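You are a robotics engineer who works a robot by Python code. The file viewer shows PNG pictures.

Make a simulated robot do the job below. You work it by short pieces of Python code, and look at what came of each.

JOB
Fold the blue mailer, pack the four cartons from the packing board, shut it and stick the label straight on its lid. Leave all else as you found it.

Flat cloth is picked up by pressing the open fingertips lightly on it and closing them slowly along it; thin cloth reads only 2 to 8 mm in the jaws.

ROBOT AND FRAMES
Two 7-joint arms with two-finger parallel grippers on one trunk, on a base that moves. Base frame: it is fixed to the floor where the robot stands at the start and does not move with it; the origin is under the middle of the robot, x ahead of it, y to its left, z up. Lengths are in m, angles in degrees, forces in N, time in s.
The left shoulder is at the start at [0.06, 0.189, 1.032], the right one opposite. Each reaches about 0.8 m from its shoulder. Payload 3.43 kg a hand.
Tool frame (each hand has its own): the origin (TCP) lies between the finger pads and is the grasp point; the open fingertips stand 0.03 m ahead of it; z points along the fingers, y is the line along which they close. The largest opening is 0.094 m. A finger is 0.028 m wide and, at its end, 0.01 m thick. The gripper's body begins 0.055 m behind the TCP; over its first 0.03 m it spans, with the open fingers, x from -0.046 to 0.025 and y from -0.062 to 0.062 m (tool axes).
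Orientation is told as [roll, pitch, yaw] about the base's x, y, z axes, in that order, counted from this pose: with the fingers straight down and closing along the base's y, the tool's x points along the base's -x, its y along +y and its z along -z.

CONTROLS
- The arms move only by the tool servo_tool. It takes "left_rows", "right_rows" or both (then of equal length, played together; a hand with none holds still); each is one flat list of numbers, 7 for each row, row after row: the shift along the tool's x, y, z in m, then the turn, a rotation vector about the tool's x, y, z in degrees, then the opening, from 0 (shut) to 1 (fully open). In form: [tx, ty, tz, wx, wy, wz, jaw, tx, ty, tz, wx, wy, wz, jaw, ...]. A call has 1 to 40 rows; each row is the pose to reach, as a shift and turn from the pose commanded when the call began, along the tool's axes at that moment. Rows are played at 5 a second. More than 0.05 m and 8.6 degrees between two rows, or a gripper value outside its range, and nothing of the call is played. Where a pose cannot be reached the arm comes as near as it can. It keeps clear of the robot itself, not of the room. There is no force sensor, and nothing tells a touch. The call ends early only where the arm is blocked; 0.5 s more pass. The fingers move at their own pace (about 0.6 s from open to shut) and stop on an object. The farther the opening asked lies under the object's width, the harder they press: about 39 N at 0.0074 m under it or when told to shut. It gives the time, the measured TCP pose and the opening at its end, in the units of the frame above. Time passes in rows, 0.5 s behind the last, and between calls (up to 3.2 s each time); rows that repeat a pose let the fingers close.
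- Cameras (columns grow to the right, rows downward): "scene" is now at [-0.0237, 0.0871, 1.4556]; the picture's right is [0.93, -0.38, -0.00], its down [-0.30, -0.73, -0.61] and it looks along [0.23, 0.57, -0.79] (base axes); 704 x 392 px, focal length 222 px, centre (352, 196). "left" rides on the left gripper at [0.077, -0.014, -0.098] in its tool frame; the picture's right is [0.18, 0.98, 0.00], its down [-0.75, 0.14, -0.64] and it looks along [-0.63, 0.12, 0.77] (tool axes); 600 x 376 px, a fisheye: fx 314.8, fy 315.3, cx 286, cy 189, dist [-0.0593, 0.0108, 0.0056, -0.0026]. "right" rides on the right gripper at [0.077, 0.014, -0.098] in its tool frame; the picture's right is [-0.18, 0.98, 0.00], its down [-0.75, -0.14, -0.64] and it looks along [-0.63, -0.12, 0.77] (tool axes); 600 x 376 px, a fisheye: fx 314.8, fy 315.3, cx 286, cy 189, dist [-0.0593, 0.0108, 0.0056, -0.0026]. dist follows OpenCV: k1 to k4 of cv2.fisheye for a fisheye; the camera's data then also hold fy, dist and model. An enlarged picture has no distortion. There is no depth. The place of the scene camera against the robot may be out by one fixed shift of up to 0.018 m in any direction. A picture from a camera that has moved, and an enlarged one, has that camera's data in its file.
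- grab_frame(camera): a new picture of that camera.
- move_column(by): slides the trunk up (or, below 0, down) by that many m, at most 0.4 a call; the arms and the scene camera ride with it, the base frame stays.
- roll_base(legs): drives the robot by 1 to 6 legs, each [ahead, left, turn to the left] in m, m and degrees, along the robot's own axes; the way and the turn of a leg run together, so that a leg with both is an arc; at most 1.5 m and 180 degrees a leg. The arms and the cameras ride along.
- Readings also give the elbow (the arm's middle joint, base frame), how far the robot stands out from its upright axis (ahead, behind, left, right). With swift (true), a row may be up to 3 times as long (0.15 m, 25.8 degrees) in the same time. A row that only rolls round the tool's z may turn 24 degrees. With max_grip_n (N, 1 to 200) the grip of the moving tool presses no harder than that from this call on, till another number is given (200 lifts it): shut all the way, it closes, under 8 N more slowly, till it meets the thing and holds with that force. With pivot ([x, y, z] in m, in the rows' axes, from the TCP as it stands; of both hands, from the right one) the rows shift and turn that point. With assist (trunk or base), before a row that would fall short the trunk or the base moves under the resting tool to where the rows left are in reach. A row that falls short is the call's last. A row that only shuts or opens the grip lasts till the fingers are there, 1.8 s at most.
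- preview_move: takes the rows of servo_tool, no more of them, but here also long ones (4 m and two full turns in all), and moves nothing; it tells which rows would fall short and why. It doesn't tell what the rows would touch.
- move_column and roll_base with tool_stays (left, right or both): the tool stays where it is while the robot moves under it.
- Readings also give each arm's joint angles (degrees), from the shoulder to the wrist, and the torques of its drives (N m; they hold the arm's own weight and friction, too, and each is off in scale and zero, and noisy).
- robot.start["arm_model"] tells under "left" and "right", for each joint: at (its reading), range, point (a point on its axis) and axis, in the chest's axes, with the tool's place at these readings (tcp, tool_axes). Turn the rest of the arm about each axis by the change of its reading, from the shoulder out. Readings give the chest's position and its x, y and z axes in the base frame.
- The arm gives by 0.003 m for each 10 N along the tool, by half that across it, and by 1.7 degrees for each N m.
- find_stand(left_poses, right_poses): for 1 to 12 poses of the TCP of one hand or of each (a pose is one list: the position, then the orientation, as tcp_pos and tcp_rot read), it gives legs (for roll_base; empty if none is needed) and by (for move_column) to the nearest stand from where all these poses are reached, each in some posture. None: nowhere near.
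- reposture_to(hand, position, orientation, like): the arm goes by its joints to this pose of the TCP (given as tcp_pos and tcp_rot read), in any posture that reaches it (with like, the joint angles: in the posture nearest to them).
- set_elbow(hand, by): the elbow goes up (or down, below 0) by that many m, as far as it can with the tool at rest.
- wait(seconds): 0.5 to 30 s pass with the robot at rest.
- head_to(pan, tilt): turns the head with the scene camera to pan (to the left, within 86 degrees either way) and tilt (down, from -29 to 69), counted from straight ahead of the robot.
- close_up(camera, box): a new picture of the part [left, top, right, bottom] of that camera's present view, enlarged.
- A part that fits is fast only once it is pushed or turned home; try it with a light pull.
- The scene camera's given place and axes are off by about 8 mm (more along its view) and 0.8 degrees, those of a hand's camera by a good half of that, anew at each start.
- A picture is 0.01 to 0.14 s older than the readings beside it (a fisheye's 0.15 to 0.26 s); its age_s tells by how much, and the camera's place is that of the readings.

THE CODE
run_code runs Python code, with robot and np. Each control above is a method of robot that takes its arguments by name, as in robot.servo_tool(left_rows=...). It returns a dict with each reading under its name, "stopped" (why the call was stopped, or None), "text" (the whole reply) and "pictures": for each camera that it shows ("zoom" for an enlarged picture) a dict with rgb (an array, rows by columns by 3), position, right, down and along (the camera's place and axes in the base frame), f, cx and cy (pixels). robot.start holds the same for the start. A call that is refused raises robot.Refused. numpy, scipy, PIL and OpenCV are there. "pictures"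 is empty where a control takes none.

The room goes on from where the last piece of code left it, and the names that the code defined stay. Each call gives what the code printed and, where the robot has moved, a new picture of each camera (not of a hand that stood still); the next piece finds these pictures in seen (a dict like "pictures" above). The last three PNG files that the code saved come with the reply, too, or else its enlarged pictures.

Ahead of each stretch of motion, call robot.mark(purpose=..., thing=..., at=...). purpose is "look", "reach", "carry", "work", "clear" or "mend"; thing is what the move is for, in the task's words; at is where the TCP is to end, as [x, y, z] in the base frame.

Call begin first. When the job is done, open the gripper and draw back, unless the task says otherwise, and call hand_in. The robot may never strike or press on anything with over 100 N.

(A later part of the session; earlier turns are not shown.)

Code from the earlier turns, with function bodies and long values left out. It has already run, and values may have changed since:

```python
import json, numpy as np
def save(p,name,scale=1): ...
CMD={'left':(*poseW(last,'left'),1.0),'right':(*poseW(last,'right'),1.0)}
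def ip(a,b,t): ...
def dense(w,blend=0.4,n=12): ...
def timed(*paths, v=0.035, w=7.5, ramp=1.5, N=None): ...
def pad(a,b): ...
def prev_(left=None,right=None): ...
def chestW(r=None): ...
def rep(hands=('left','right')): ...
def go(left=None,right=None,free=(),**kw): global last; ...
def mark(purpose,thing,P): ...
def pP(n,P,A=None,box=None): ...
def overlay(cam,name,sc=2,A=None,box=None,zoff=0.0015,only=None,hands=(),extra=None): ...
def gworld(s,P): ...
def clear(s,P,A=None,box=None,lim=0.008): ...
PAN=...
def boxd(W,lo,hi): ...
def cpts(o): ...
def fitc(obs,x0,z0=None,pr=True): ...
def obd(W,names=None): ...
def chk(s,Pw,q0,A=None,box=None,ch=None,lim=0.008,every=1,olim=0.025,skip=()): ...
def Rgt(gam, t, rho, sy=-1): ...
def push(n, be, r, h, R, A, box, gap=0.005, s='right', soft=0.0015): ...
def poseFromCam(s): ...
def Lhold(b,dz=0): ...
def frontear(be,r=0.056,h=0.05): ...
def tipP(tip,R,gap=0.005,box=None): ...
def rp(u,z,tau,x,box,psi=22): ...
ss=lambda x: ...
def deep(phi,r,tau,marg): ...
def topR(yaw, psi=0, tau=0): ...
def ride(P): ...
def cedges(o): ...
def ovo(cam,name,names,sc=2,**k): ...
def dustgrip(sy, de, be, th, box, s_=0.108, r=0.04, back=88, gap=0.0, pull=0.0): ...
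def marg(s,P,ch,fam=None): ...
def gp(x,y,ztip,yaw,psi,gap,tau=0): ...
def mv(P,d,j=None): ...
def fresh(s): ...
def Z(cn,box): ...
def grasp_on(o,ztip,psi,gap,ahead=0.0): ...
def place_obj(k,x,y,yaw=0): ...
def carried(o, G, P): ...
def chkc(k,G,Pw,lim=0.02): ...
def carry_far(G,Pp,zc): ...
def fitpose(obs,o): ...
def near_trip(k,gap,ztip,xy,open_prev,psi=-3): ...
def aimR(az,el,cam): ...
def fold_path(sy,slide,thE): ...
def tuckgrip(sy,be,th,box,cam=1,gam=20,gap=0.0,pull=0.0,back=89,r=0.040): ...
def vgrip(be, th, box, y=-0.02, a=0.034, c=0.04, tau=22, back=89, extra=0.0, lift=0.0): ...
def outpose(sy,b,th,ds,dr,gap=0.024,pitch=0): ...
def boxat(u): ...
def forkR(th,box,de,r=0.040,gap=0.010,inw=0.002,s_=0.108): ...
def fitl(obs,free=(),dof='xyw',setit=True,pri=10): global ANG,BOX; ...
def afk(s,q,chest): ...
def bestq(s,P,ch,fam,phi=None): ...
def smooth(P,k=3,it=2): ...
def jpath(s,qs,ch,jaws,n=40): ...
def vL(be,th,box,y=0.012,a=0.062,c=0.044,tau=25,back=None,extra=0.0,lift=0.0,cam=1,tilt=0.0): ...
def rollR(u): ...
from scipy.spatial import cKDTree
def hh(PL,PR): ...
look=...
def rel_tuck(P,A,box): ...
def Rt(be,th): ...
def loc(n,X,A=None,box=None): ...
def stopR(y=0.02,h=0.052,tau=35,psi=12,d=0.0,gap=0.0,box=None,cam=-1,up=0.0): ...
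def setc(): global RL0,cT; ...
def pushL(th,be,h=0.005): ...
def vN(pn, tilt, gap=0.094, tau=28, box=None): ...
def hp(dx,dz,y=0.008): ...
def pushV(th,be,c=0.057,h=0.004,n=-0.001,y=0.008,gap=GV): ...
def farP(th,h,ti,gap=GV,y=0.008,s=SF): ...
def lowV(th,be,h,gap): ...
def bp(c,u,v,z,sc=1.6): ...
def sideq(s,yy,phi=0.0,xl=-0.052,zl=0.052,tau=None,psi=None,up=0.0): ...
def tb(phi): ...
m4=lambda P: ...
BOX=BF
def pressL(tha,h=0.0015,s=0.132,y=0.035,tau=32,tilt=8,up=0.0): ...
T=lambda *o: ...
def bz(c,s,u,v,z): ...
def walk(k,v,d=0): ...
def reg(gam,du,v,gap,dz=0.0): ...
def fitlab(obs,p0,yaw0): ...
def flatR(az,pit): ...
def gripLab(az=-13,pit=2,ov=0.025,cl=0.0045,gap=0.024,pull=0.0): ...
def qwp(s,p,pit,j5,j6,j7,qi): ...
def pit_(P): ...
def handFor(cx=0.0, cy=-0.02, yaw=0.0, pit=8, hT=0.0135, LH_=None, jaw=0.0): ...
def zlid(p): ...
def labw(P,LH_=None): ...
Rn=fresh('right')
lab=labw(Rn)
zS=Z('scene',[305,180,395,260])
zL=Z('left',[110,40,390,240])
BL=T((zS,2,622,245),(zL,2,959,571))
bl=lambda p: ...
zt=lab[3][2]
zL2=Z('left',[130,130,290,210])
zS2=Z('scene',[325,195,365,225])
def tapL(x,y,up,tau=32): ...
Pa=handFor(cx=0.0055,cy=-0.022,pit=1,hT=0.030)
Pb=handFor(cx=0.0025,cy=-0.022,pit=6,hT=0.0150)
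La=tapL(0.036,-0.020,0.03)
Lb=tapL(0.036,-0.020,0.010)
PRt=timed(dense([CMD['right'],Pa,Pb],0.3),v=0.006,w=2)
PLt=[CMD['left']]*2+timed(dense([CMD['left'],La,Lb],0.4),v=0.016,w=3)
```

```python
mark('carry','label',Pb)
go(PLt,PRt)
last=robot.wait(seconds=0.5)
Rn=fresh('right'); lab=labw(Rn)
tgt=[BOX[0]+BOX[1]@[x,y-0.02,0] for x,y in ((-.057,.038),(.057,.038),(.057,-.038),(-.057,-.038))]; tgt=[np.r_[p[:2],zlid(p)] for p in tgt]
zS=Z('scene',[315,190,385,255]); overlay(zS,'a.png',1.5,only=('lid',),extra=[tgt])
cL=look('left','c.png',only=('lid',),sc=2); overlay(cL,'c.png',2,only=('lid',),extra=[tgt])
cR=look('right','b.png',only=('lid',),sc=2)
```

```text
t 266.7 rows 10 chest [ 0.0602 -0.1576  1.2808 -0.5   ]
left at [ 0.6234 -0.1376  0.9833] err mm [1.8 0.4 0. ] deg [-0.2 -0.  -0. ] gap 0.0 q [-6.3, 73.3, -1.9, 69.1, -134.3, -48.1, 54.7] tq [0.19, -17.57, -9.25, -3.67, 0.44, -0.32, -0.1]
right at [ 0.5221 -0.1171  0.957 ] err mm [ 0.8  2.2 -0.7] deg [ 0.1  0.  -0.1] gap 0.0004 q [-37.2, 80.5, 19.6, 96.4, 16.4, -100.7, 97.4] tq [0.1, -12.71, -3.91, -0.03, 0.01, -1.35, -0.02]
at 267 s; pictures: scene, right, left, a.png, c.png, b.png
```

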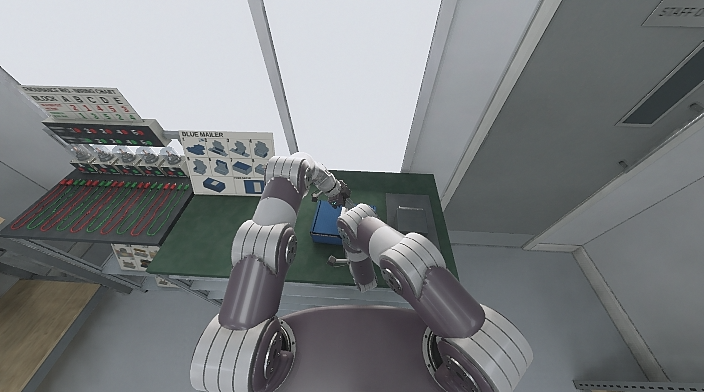

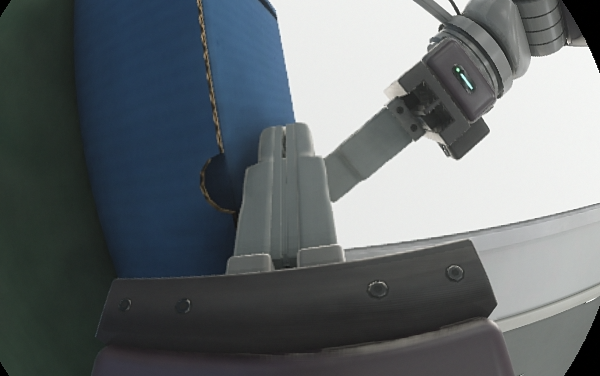

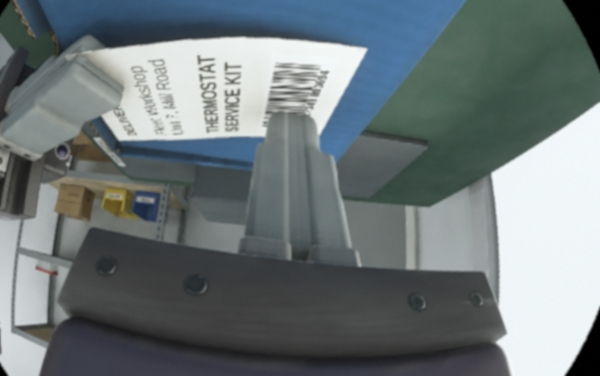

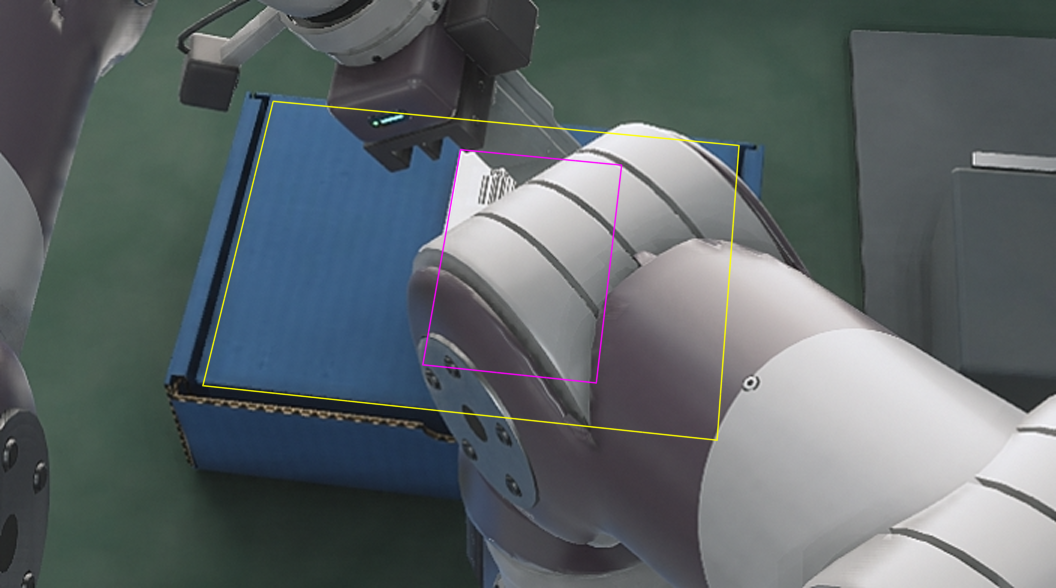

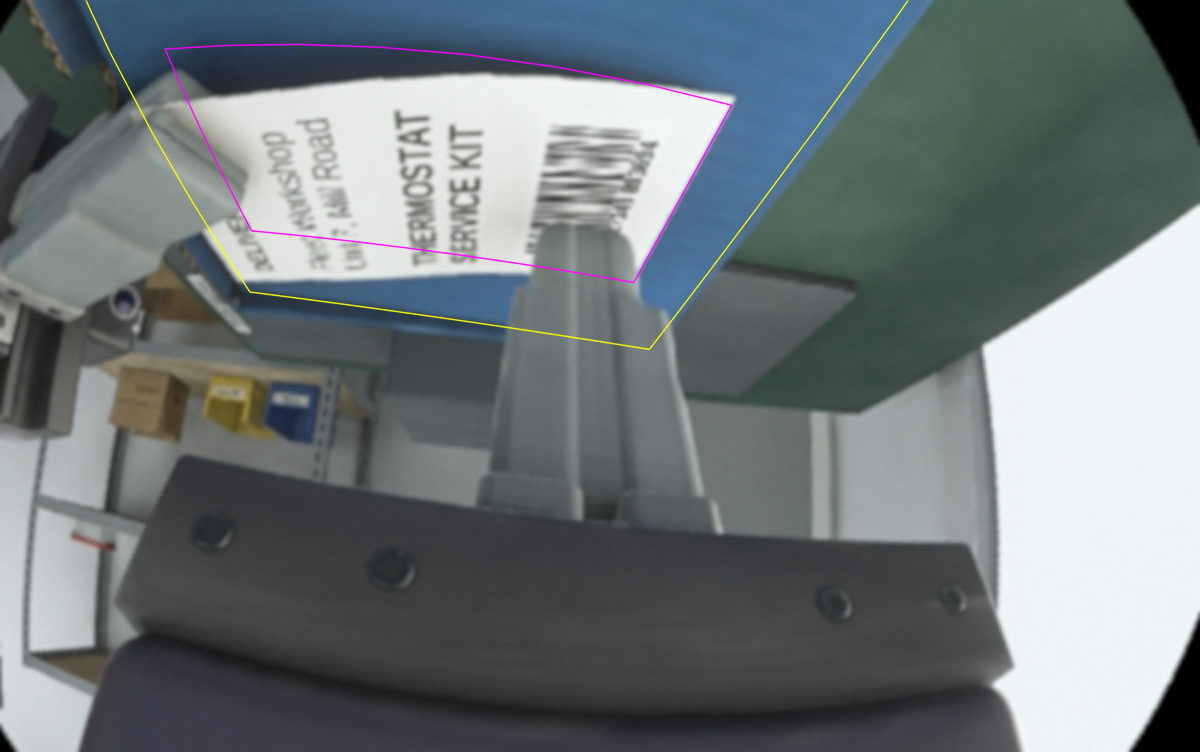

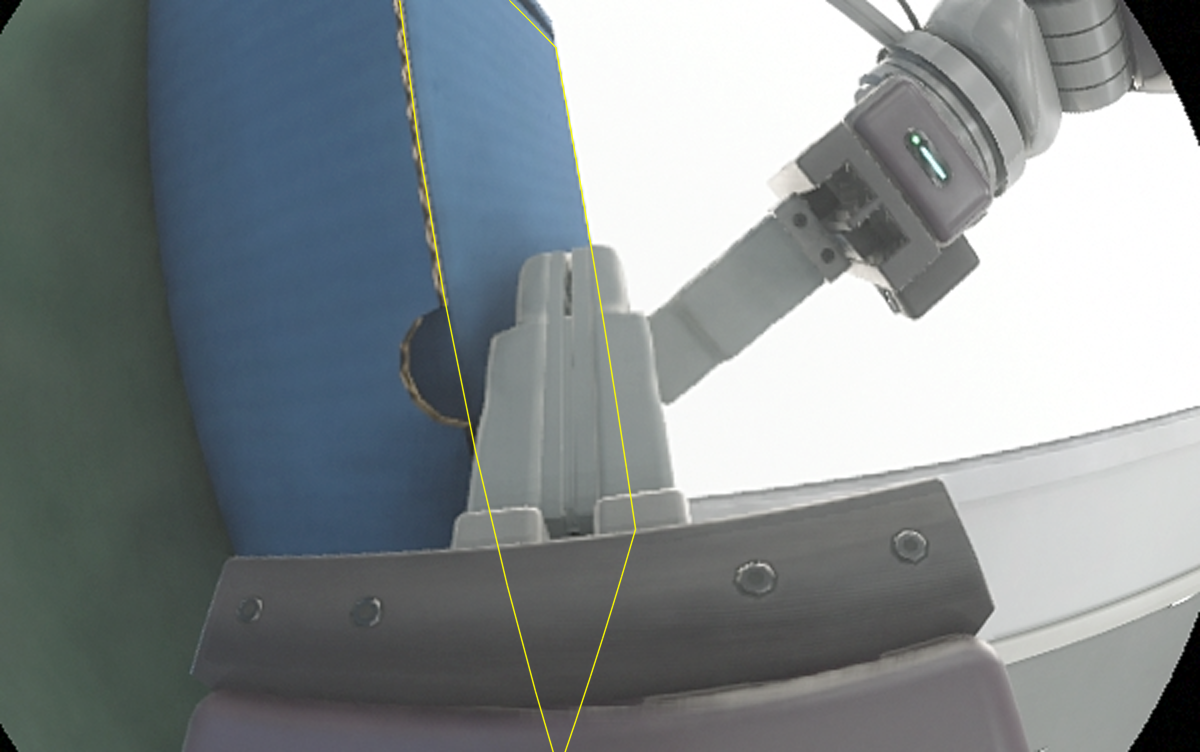

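```python
Lp=tapL(0.036,-0.020,-0.0035)
mark('work','label',Lp)
go([tapL(0.036,-0.020,u) for u in (0.006,0.002,-0.001,-0.003,-0.0035)],None)
last=robot.wait(seconds=0.5); rep()
cL=look('left','c.png',only=('lid',),sc=2); overlay(cL,'c.png',2,only=('lid',),extra=[tgt])
cR=look('right','b.png',only=('lid',),sc=2)
```

```text
t 268.3 rows 5 chest [ 0.0596 -0.1576  1.2809 -0.5   ]
left at [ 0.6234 -0.1377  0.9742] err mm [1.9 0.3 4.4] deg [-0.2 -0.1 -0.1] gap 0.0 q [-6.3, 74.9, -1.8, 67.8, -133.8, -47.6, 54.1] tq [0.06, -15.2, -6.91, -2.58, 0.04, -0.05, -0.13]
left at [ 0.6234 -0.1377  0.9742] err mm [1.9 0.3 4.4] deg [-0.2 -0.1 -0.1] gap 0.0 q [-6.3, 74.9, -1.8, 67.8, -133.8, -47.6, 54.1] tq [-0.03, -15.02, -7.45, -2.95, 0.01, -0.14, -0.06]
right at [ 0.5221 -0.1171  0.957 ] err mm [ 0.8  2.2 -0.7] deg [-0.  -0.  -0.1] gap 0.0004 q [-37.1, 80.5, 19.6, 96.3, 16.3, -100.6, 97.4] tq [0.05, -13.03, -3.81, -0.04, -0.03, -1.36, -0.02]
at 269 s; pictures: scene, left, c.png, b.png
```

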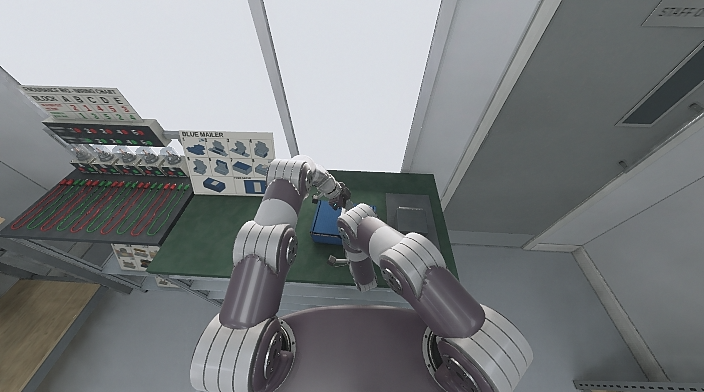

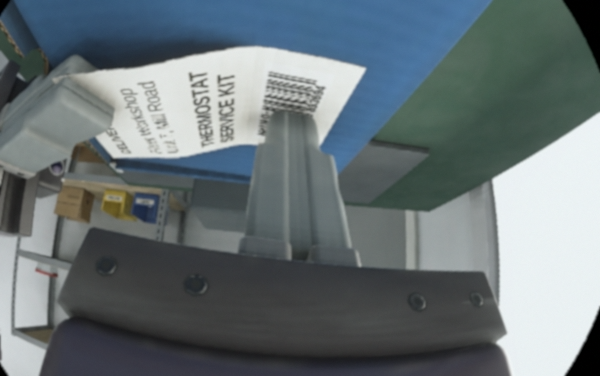

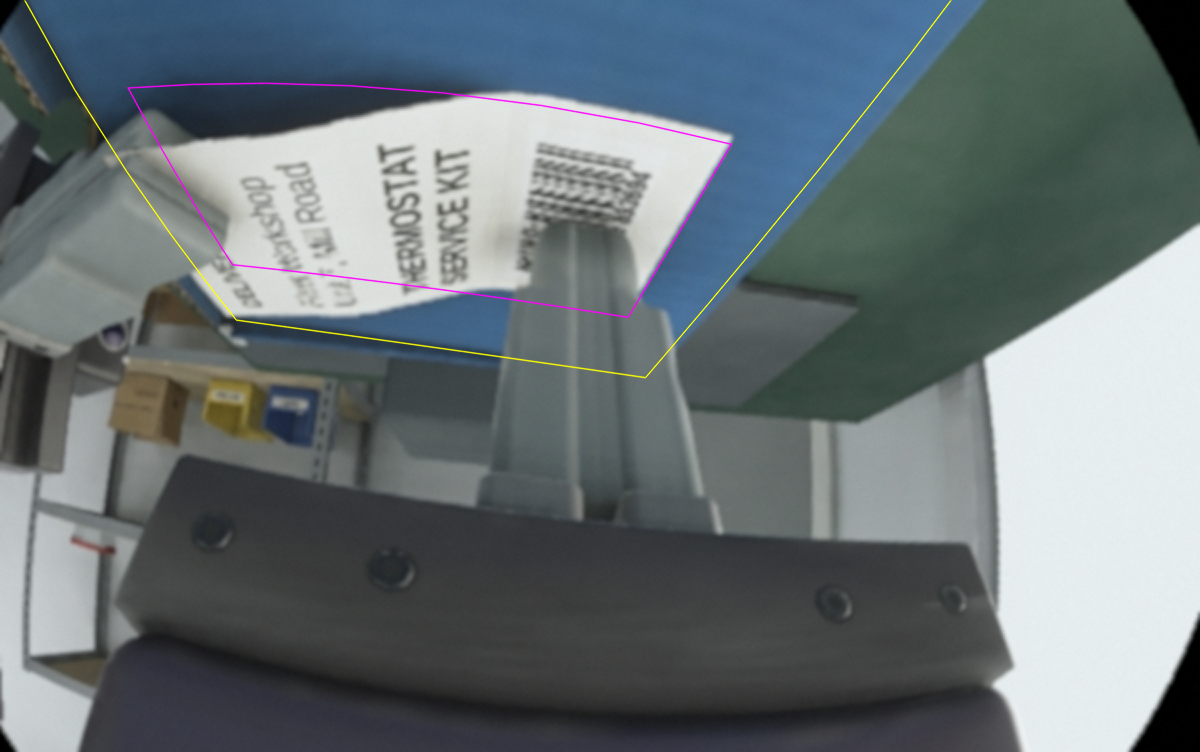

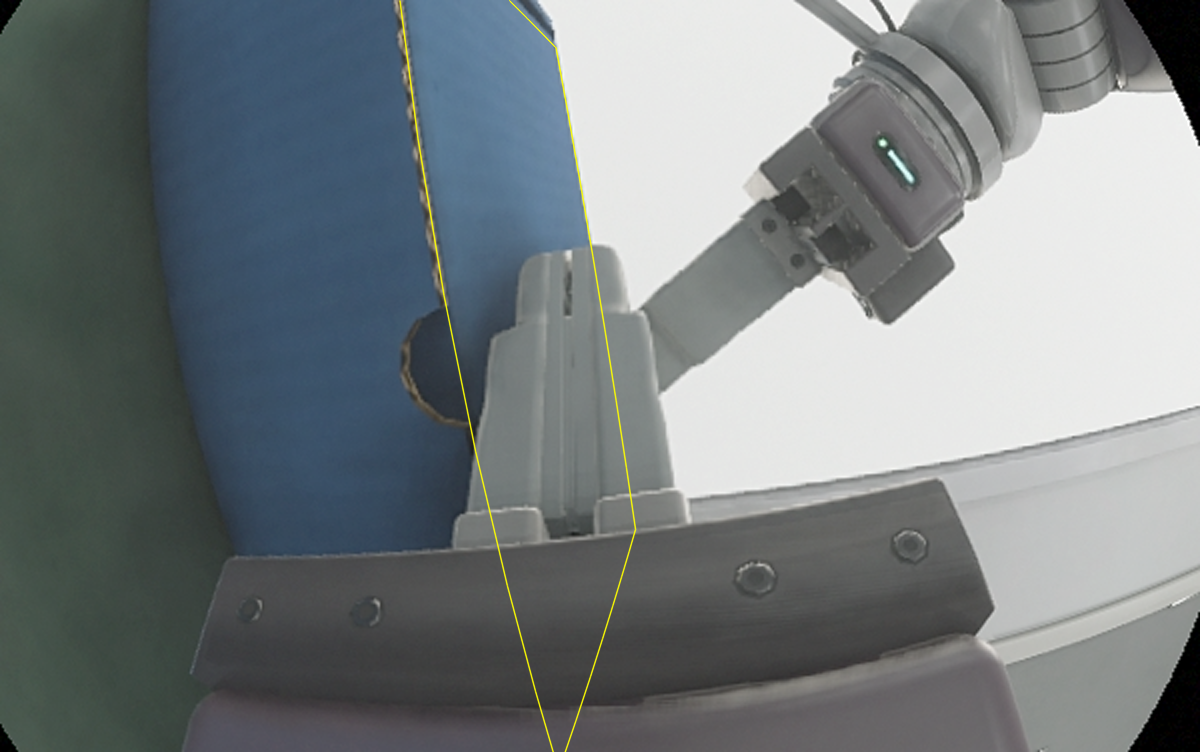

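```python
P0=CMD['right']; g=0.009/0.094
P1=(P0[0]+P0[1][:,1]*np.sign(P0[1][2,1])*0.0045,P0[1],g)
P2=(P1[0]-0.05*P0[1][:,2],P0[1],g)
print(clear('right',P1,lim=0.02),'|',clear('right',P2,lim=0.02))
path=[(P0[0]+(P1[0]-P0[0])*0.7,P0[1],g*0.55),P1,P1]+timed(dense([P1,P2]),v=0.012,w=4)
mark('clear','label',P2)
go(None,path)
last=robot.wait(seconds=0.5); rep()
cL=look('left','c.png',only=('lid',),sc=2); overlay(cL,'c.png',2,only=('lid',),extra=[tgt])
cR=look('right','b.png',only=('lid',),sc=2)
```

```text
f-/front:3.2 f-/lid:2.8 f-/tuck:5.2 body/front:15.0 | f-/front:9.2 f-/lid:11.8 f-/tuck:11.8
t 271.0 rows 9 chest [ 0.0606 -0.1598  1.2819 -0.5   ]
right at [ 0.4759 -0.136   0.9661] err mm [ 0.7  0.9 -0.7] deg [-0.  -0.  -0.1] gap 0.0083 q [-40.3, 77.9, 25.0, 102.5, 20.3, -108.7, 101.4] tq [-0.42, -12.18, -2.93, 0.89, 0.1, -1.37, -0.02]
left at [ 0.6234 -0.1377  0.9742] err mm [1.9 0.3 4.4] deg [-0.2 -0.1 -0.1] gap 0.0 q [-6.3, 75.0, -1.8, 67.7, -133.8, -47.6, 54.1] tq [-0.26, -14.62, -7.55, -2.98, 0.08, -0.13, -0.04]
right at [ 0.4758 -0.136   0.9662] err mm [ 0.6  1.  -0.6] deg [-0.  -0.  -0.1] gap 0.0083 q [-40.3, 77.9, 25.0, 102.5, 20.3, -108.8, 101.5] tq [0.23, -11.83, -3.23, 0.35, 0.02, -1.29, -0.05]
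at 272 s; pictures: scene, right, c.png, b.png
```

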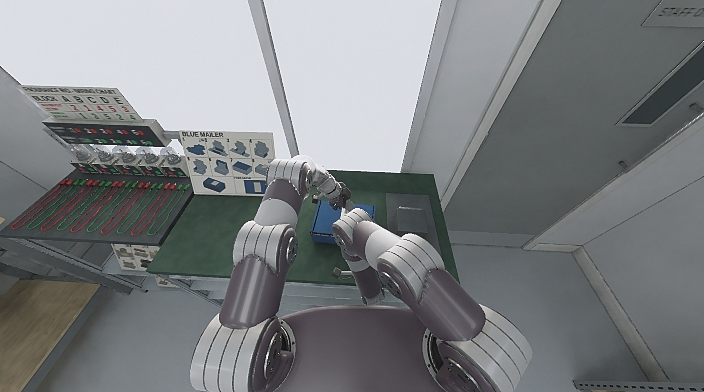

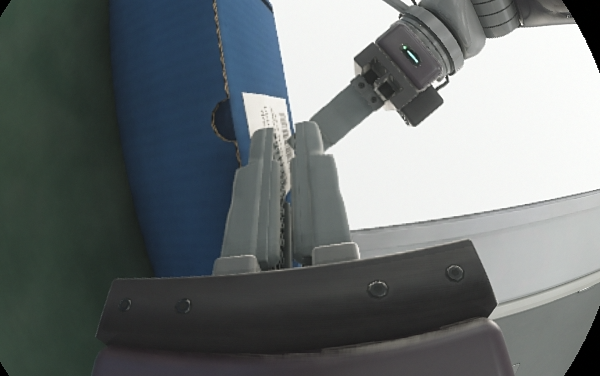

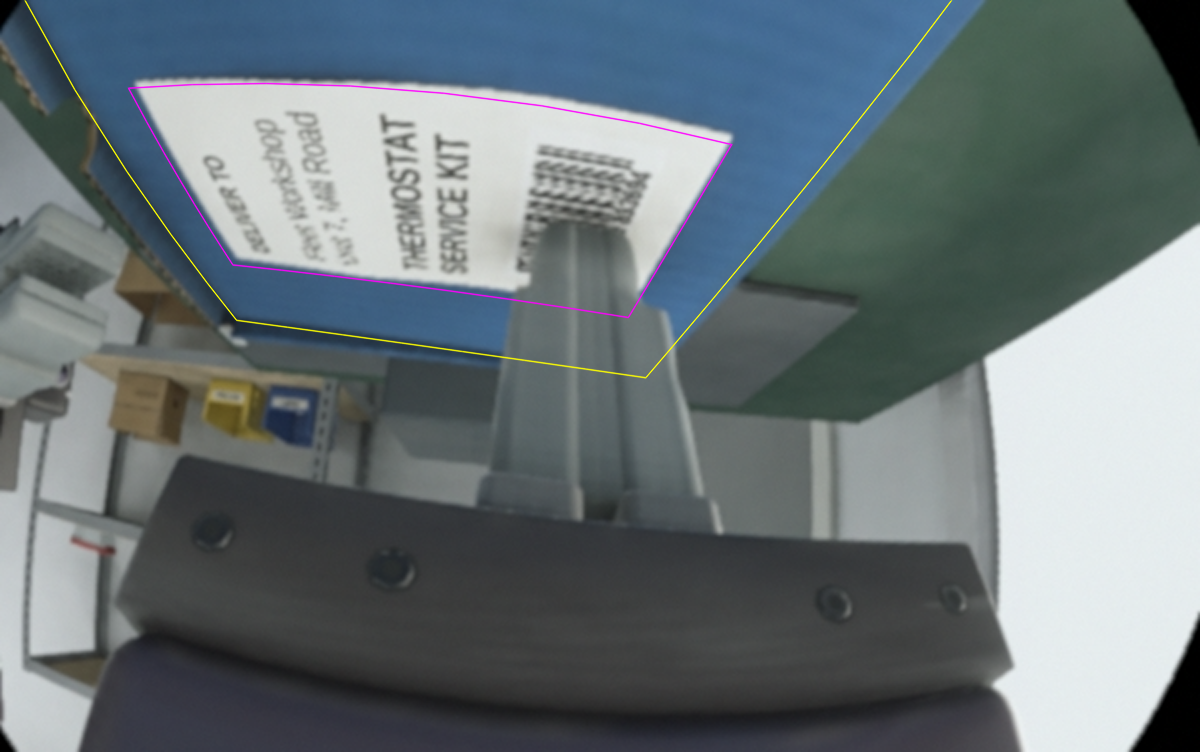

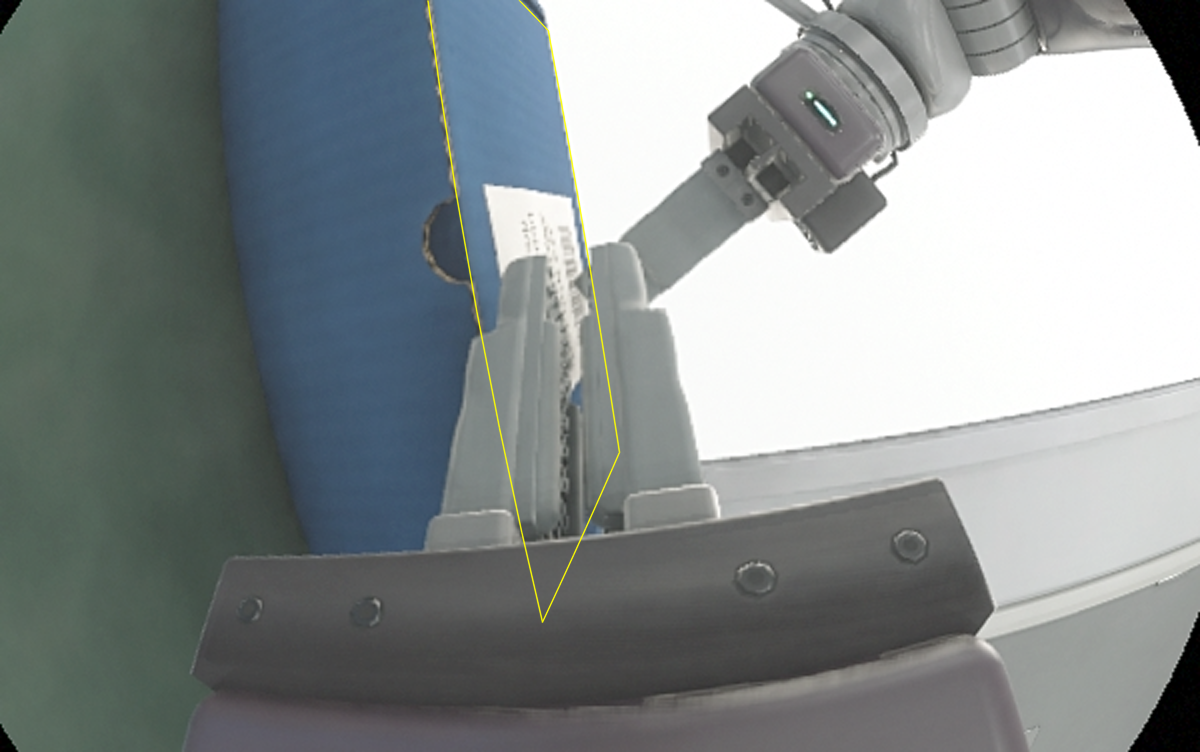

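```python
print(PAN['tuck']); print(PAN['dustL']); 
print([bl(p) for p in pP('tuck',[[x,y,0] for x,y in PAN['tuck'][3]])])
ch=chestW()
for az,pit,p in ((-15,15,[0.46,-0.36,1.03]),(-25,20,[0.47,-0.40,1.05]),(0,25,[0.47,-0.40,1.06]),(0,20,[0.47,-0.44,1.05]),(10,25,[0.48,-0.42,1.06])):
    P=(np.array(p),flatR(az,pit),0.6); print(az,pit,p,marg('right',P,ch,-1),bestq('right',P,ch,-1).round(),{k:{n:round(d*1e3) for n,d in obd(W,['disp','board']).items() if d<0.09} for k,W in gworld('right',P).items()})
```

```text
('lid', [np.float64(0.312116), np.float64(0.0), np.float64(0.0)], array([-0., -1., -0.]), [(0.312116, -0.10685499999999999), (0.363804, -0.10685499999999999), (0.383684, -0.086478), (0.383684, 0.086478), (0.363804, 0.10685499999999999), (0.312116, 0.10685499999999999)])
('lid', [np.float64(0.0), np.float64(0.11182500000000001), np.float64(0.0)], array([1., 0., 0.]), [(0.15904000000000001, 0.11182500000000001), (0.166992, 0.13220200000000001), (0.18886, 0.156058), (0.226632, 0.179914), (0.281302, 0.179914), (0.304164, 0.11182500000000001)])
[array([-0.0765, -0.1069,  0.0748]), array([-0.0792, -0.1069,  0.0232]), array([-0.0802, -0.0865,  0.0034]), array([-0.0802,  0.0865,  0.0034]), array([-0.0792,  0.1069,  0.0232]), array([-0.0765,  0.1069,  0.0748])]
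-15 15 [0.46, -0.36, 1.03] (20, [29, -94, 101]) [-16.  30.  74.  98.  29. -94. 101.] {'f+': {}, 'f-': {'disp': 63}, 'body': {}, 'cam': {}}
-25 20 [0.47, -0.4, 1.05] (29, [33, -85, 100]) [-10.  27.  63. 108.  33. -85. 100.] {'f+': {}, 'f-': {'disp': 71}, 'body': {}, 'cam': {}}
0 25 [0.47, -0.4, 1.06] (31, [-15, -82, 85]) [ 16.  23.  59. 116. -15. -82.  85.] {'f+': {}, 'f-': {'disp': 82}, 'body': {}, 'cam': {}}
0 20 [0.47, -0.44, 1.05] (29, [-28, -86, 81]) [ 29.  28.  62. 108. -28. -86.  81.] {'f+': {}, 'f-': {'disp': 71}, 'body': {}, 'cam': {}}
10 25 [0.48, -0.42, 1.06] (35, [-37, -74, 82]) [ 29.  25.  56. 111. -37. -74.  82.] {'f+': {}, 'f-': {'disp': 76}, 'body': {}, 'cam': {}}
at 272 s; pictures: none, as the robot has not moved
```

```python
spots=[(0.036,-0.040),(0.036,0.0),(-0.002,0.0),(-0.002,-0.040),(-0.040,-0.040),(-0.040,0.0)]
cur=(0.036,-0.020); PLt=[]
for sx,sy in spots:
    a=np.array(cur); b=np.array([sx,sy])
    PLt+=[tapL(*a,0.005),tapL(*(a+(b-a)*0.5),0.009),tapL(*b,0.006),tapL(*b,-0.001),tapL(*b,-0.005),tapL(*b,-0.005)]; cur=(sx,sy)
Rend=(np.array([0.47,-0.40,1.06]),flatR(0,25),1.0)
Rm=ip(CMD['right'],Rend,0.3); Rm=(Rm[0]+[-0.015,0.01,0.012],Rm[1],0.3)
PRt=timed(dense([CMD['right'],Rm,Rend],0.5),v=0.028,w=5); print(len(PRt),len(PLt))
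for i,P in enumerate(PRt): print(i,P[0].round(3),round(P[2],2),clear('right',P,lim=0.03),round(hh(PLt[i],P),3),{k:{n:round(d*1e3) for n,d in obd(W,['disp','board']).items() if d<0.05} for k,W in gworld('right',P).items() if min(obd(W,['disp','board']).values())<0.05})
r=prev_(PLt,PRt)
```

```text
12 36
0 [ 0.473 -0.144  0.971] 0.12 f-/front:11.9 f-/lid:14.7 f-/tuck:14.7 0.084 {}
1 [ 0.468 -0.167  0.984] 0.18 f-/front:20.6 f-/lid:24.4 f-/tuck:24.4 0.084 {}
2 [ 0.464 -0.19   0.996] 0.26 f-/front:28.0 0.082 {}
3 [ 0.462 -0.214  1.006] 0.34  0.089 {}
4 [ 0.462 -0.239  1.014] 0.42  0.104 {}
5 [ 0.463 -0.265  1.022] 0.51  0.124 {}
6 [ 0.464 -0.29   1.03 ] 0.6  0.145 {}
7 [ 0.465 -0.315  1.037] 0.69  0.182 {}
8 [ 0.467 -0.341  1.044] 0.79  0.223 {}
9 [ 0.468 -0.366  1.051] 0.88  0.248 {}
10 [ 0.47  -0.392  1.058] 0.97  0.273 {}
11 [ 0.47 -0.4   1.06] 1.0  0.281 {}
preview: every row is in reach
at 272 s; pictures: scene
```

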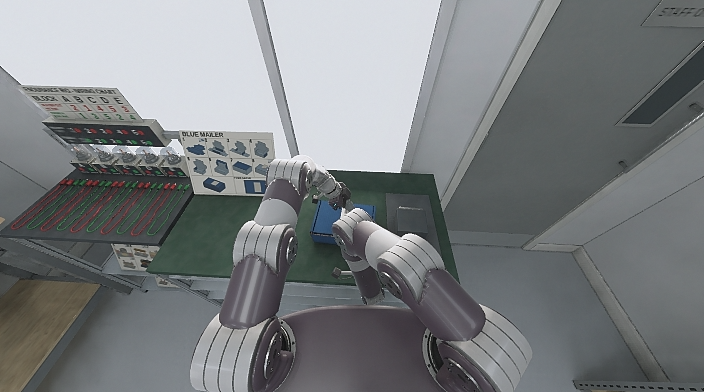

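```python
mark('work','label',PLt[11])
go(PLt[:12],PRt)
zS=Z('scene',[315,190,385,255]); overlay(zS,'a.png',1.5,only=('lid',),extra=[tgt])
cL=look('left','c.png',only=('lid',),sc=2); overlay(cL,'c.png',2,only=('lid',),extra=[tgt])
```

```text
t 274.9 rows 12 chest [ 0.0587 -0.1605  1.2842 -0.5   ]
left at [ 0.6252 -0.1192  0.9733] err mm [ 1.1 -1.1  5. ] deg [-0.4 -0.3 -0. ] gap 0.0 q [-3.9, 75.3, -1.0, 66.3, -134.8, -48.9, 52.8] tq [0.41, -11.99, -5.68, -1.73, -0.39, 0.54, -0.11]
right at [ 0.4709 -0.4004  1.0601] err mm [ 0.9 -0.4  0.1] deg [ 0.2 -0.2 -0. ] gap 0.0937 q [16.7, 38.9, 40.1, 127.3, -15.5, -90.5, 82.7] tq [-0.35, -9.58, -3.41, 0.56, -0.13, -1.26, -0.03]
at 275 s; pictures: scene, right, left, a.png, c.png
```

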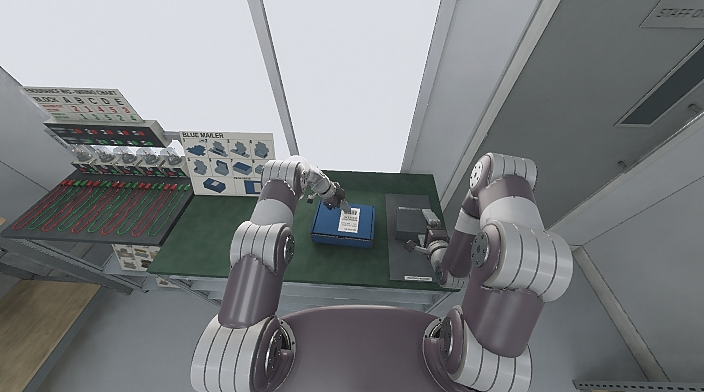

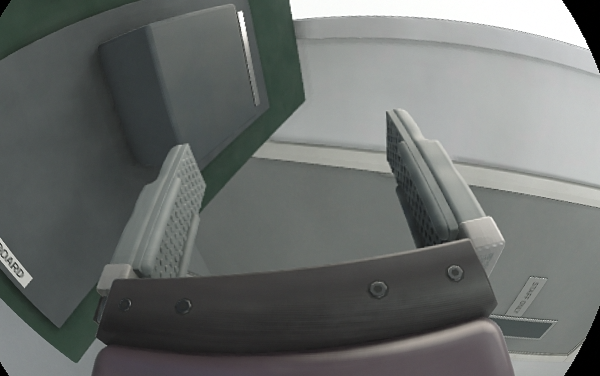

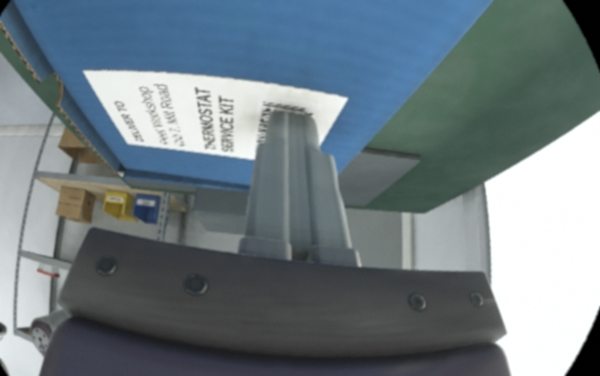

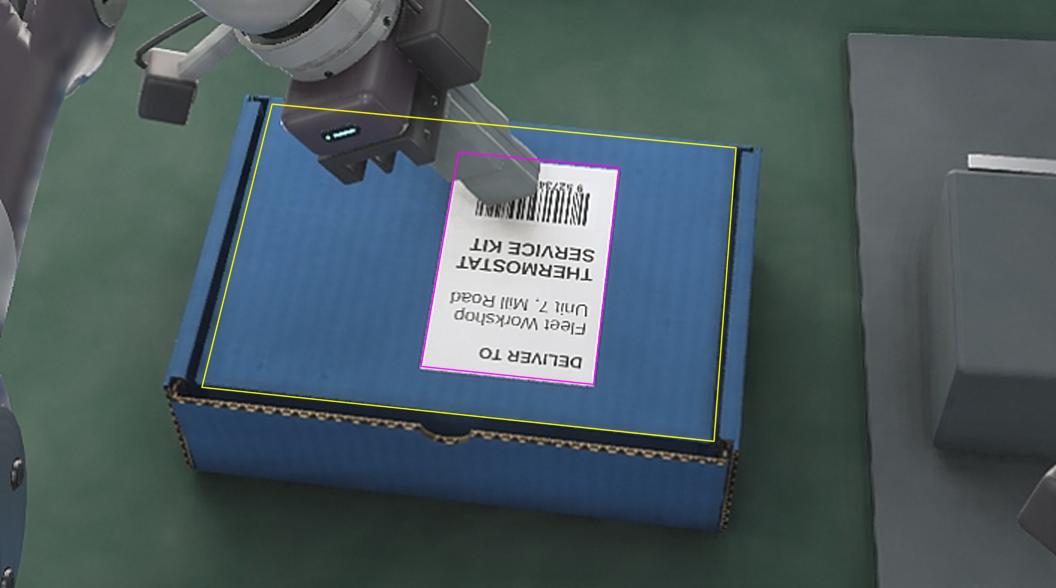

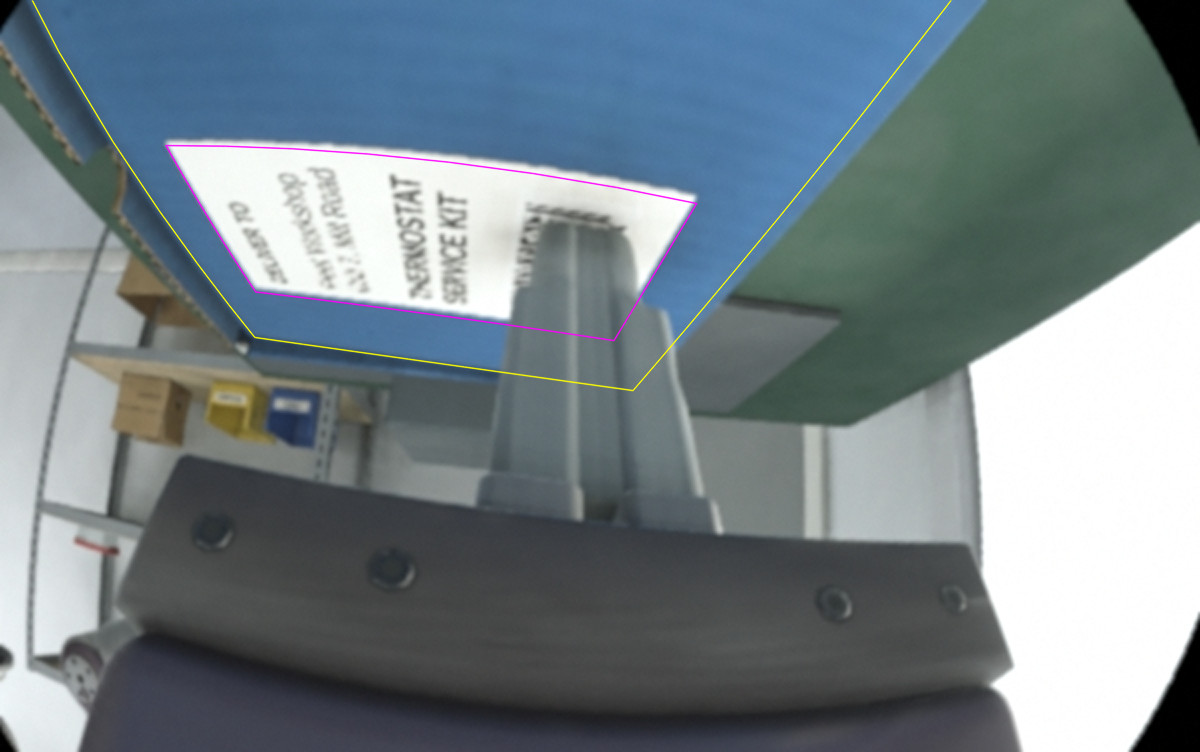

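```python
cur=spots[1]; PLt=[]
for sx,sy in spots[2:]:
    a=np.array(cur); b=np.array([sx,sy])
    PLt+=[tapL(*a,0.005),tapL(*(a+(b-a)*0.5),0.009),tapL(*b,0.006),tapL(*b,-0.001),tapL(*b,-0.005),tapL(*b,-0.0055),tapL(*b,-0.0055)]; cur=(sx,sy)
PLt=PLt[:-1]
mark('work','label',PLt[-1])
go(PLt,None)
zS=Z('scene',[315,190,385,255]); overlay(zS,'a.png',1.5,only=('lid',),extra=[tgt])
cL=look('left','c.png',only=('lid',),sc=2); overlay(cL,'c.png',2,only=('lid',),extra=[tgt])
```

```text
t 280.6 rows 27 chest [ 0.0583 -0.1606  1.2845 -0.5   ]
left at [ 0.5493 -0.1085  0.9716] err mm [ 0.6 -0.   6.5] deg [-0.4 -0.4  0. ] gap 0.0 q [-3.3, 61.1, 9.9, 86.1, -121.3, -38.9, 33.6] tq [0.54, -7.86, -3.73, -0.86, -0.51, 0.97, -0.01]
at 281 s; pictures: scene, left, a.png, c.png
```

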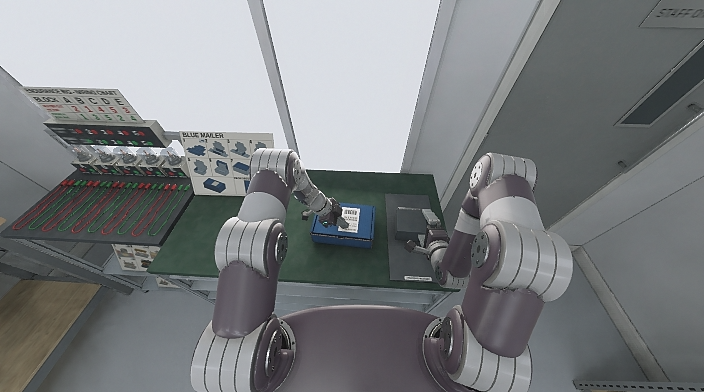

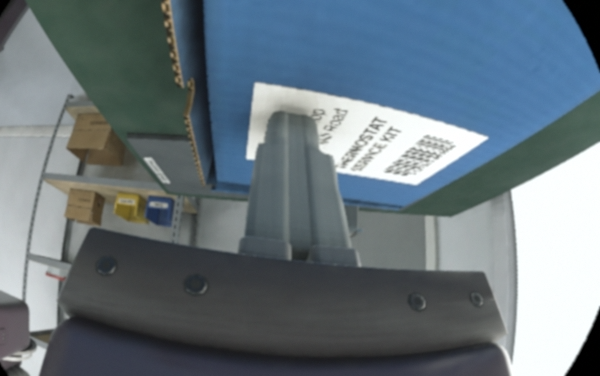

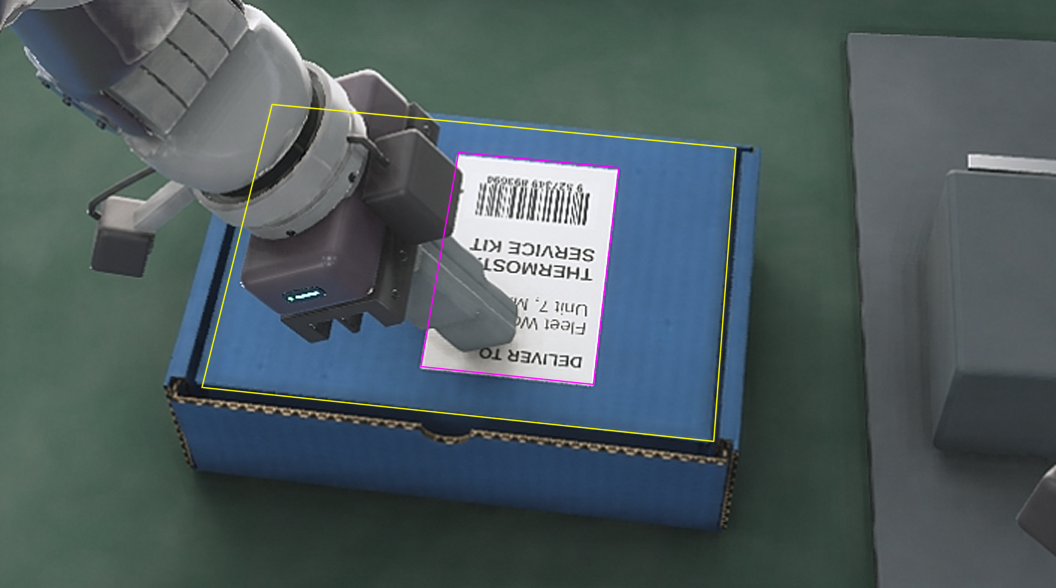

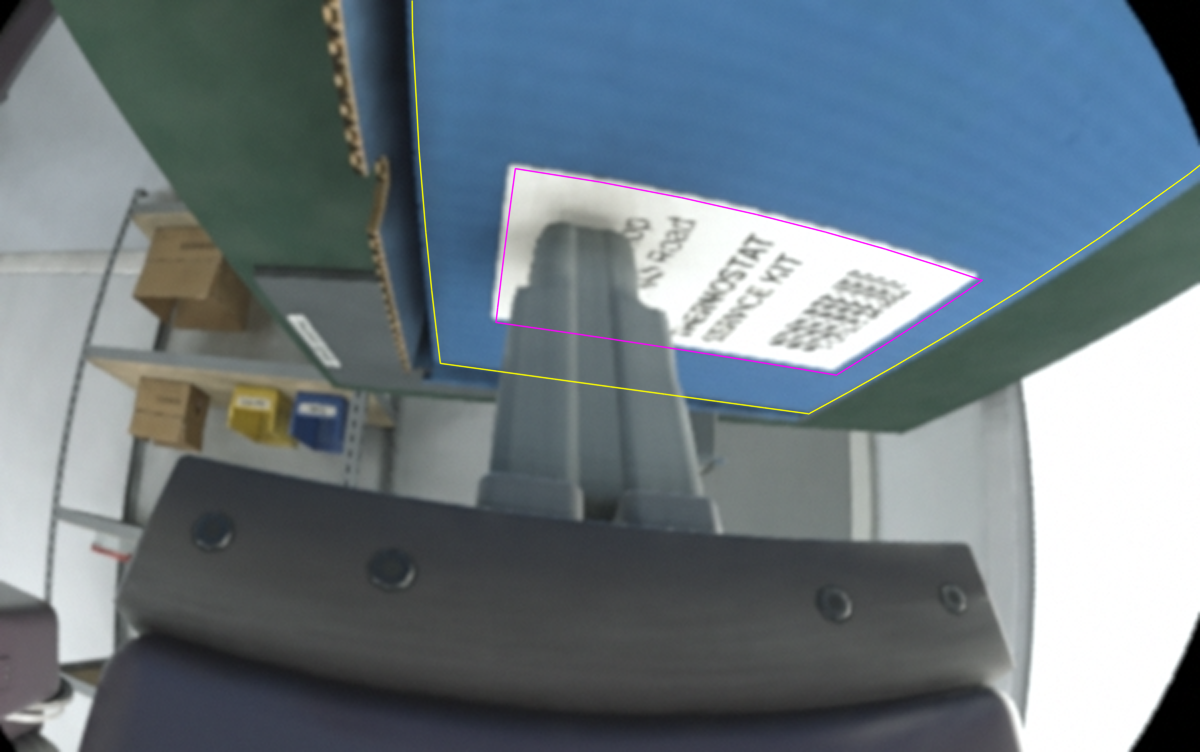

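```python
P0=CMD['left']; P1=tapL(-0.040,0.0,0.04); P1=(P1[0],P1[1],0.15)
Lend=(np.array([0.48,0.04,1.11]),P0[1],1.0)
PLt=timed(dense([P0,P1,Lend],0.4),v=0.028,w=5,ramp=2.5); print(len(PLt),marg('left',Lend,chestW(),-1))
for P in PLt: print(P[0].round(3),round(P[2],2),clear('left',P,lim=0.02))
r=prev_(PLt,None)
if 'every row is in reach' in r['text']:
    mark('clear','label',Lend); go(PLt,None); last=robot.wait(seconds=2.0)
    zS=Z('scene',[305,192,385,255]); save(zS,'a.png',2)
    cL=look('left','c.png',only=(),sc=2)
    z=Z('scene',[140,110,470,300]); save(z,'b.png',2)
```

```text
11 (24, [-139, -49, 31])
[ 0.549 -0.108  0.97 ] 0.02 f+/lid:-1.2 f-/lid:-1.2
[ 0.549 -0.108  0.987] 0.07 f+/lid:15.0 f-/lid:15.0
[ 0.544 -0.099  1.01 ] 0.18 
[ 0.536 -0.08   1.028] 0.31 
[ 0.526 -0.06   1.043] 0.43 
[ 0.517 -0.039  1.057] 0.55 
[ 0.507 -0.018  1.071] 0.67 
[0.497 0.002 1.085] 0.78 
[0.488 0.023 1.099] 0.9 
[0.482 0.036 1.107] 0.98 
[0.48 0.04 1.11] 1.0 
preview: every row is in reach
t 283.1 rows 11 chest [ 0.0602 -0.1592  1.2848 -0.5   ]
left at [0.4798 0.0385 1.1084] err mm [-0.2 -1.5 -1.6] deg [-0.1 -0.1  0. ] gap 0.0917 q [18.4, 34.9, 9.0, 107.8, -139.2, -49.4, 31.2] tq [-0.1, -11.78, -7.61, -3.1, 0.21, -0.64, -0.05]
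at 285 s; pictures: scene, left, a.png, c.png, b.png
```

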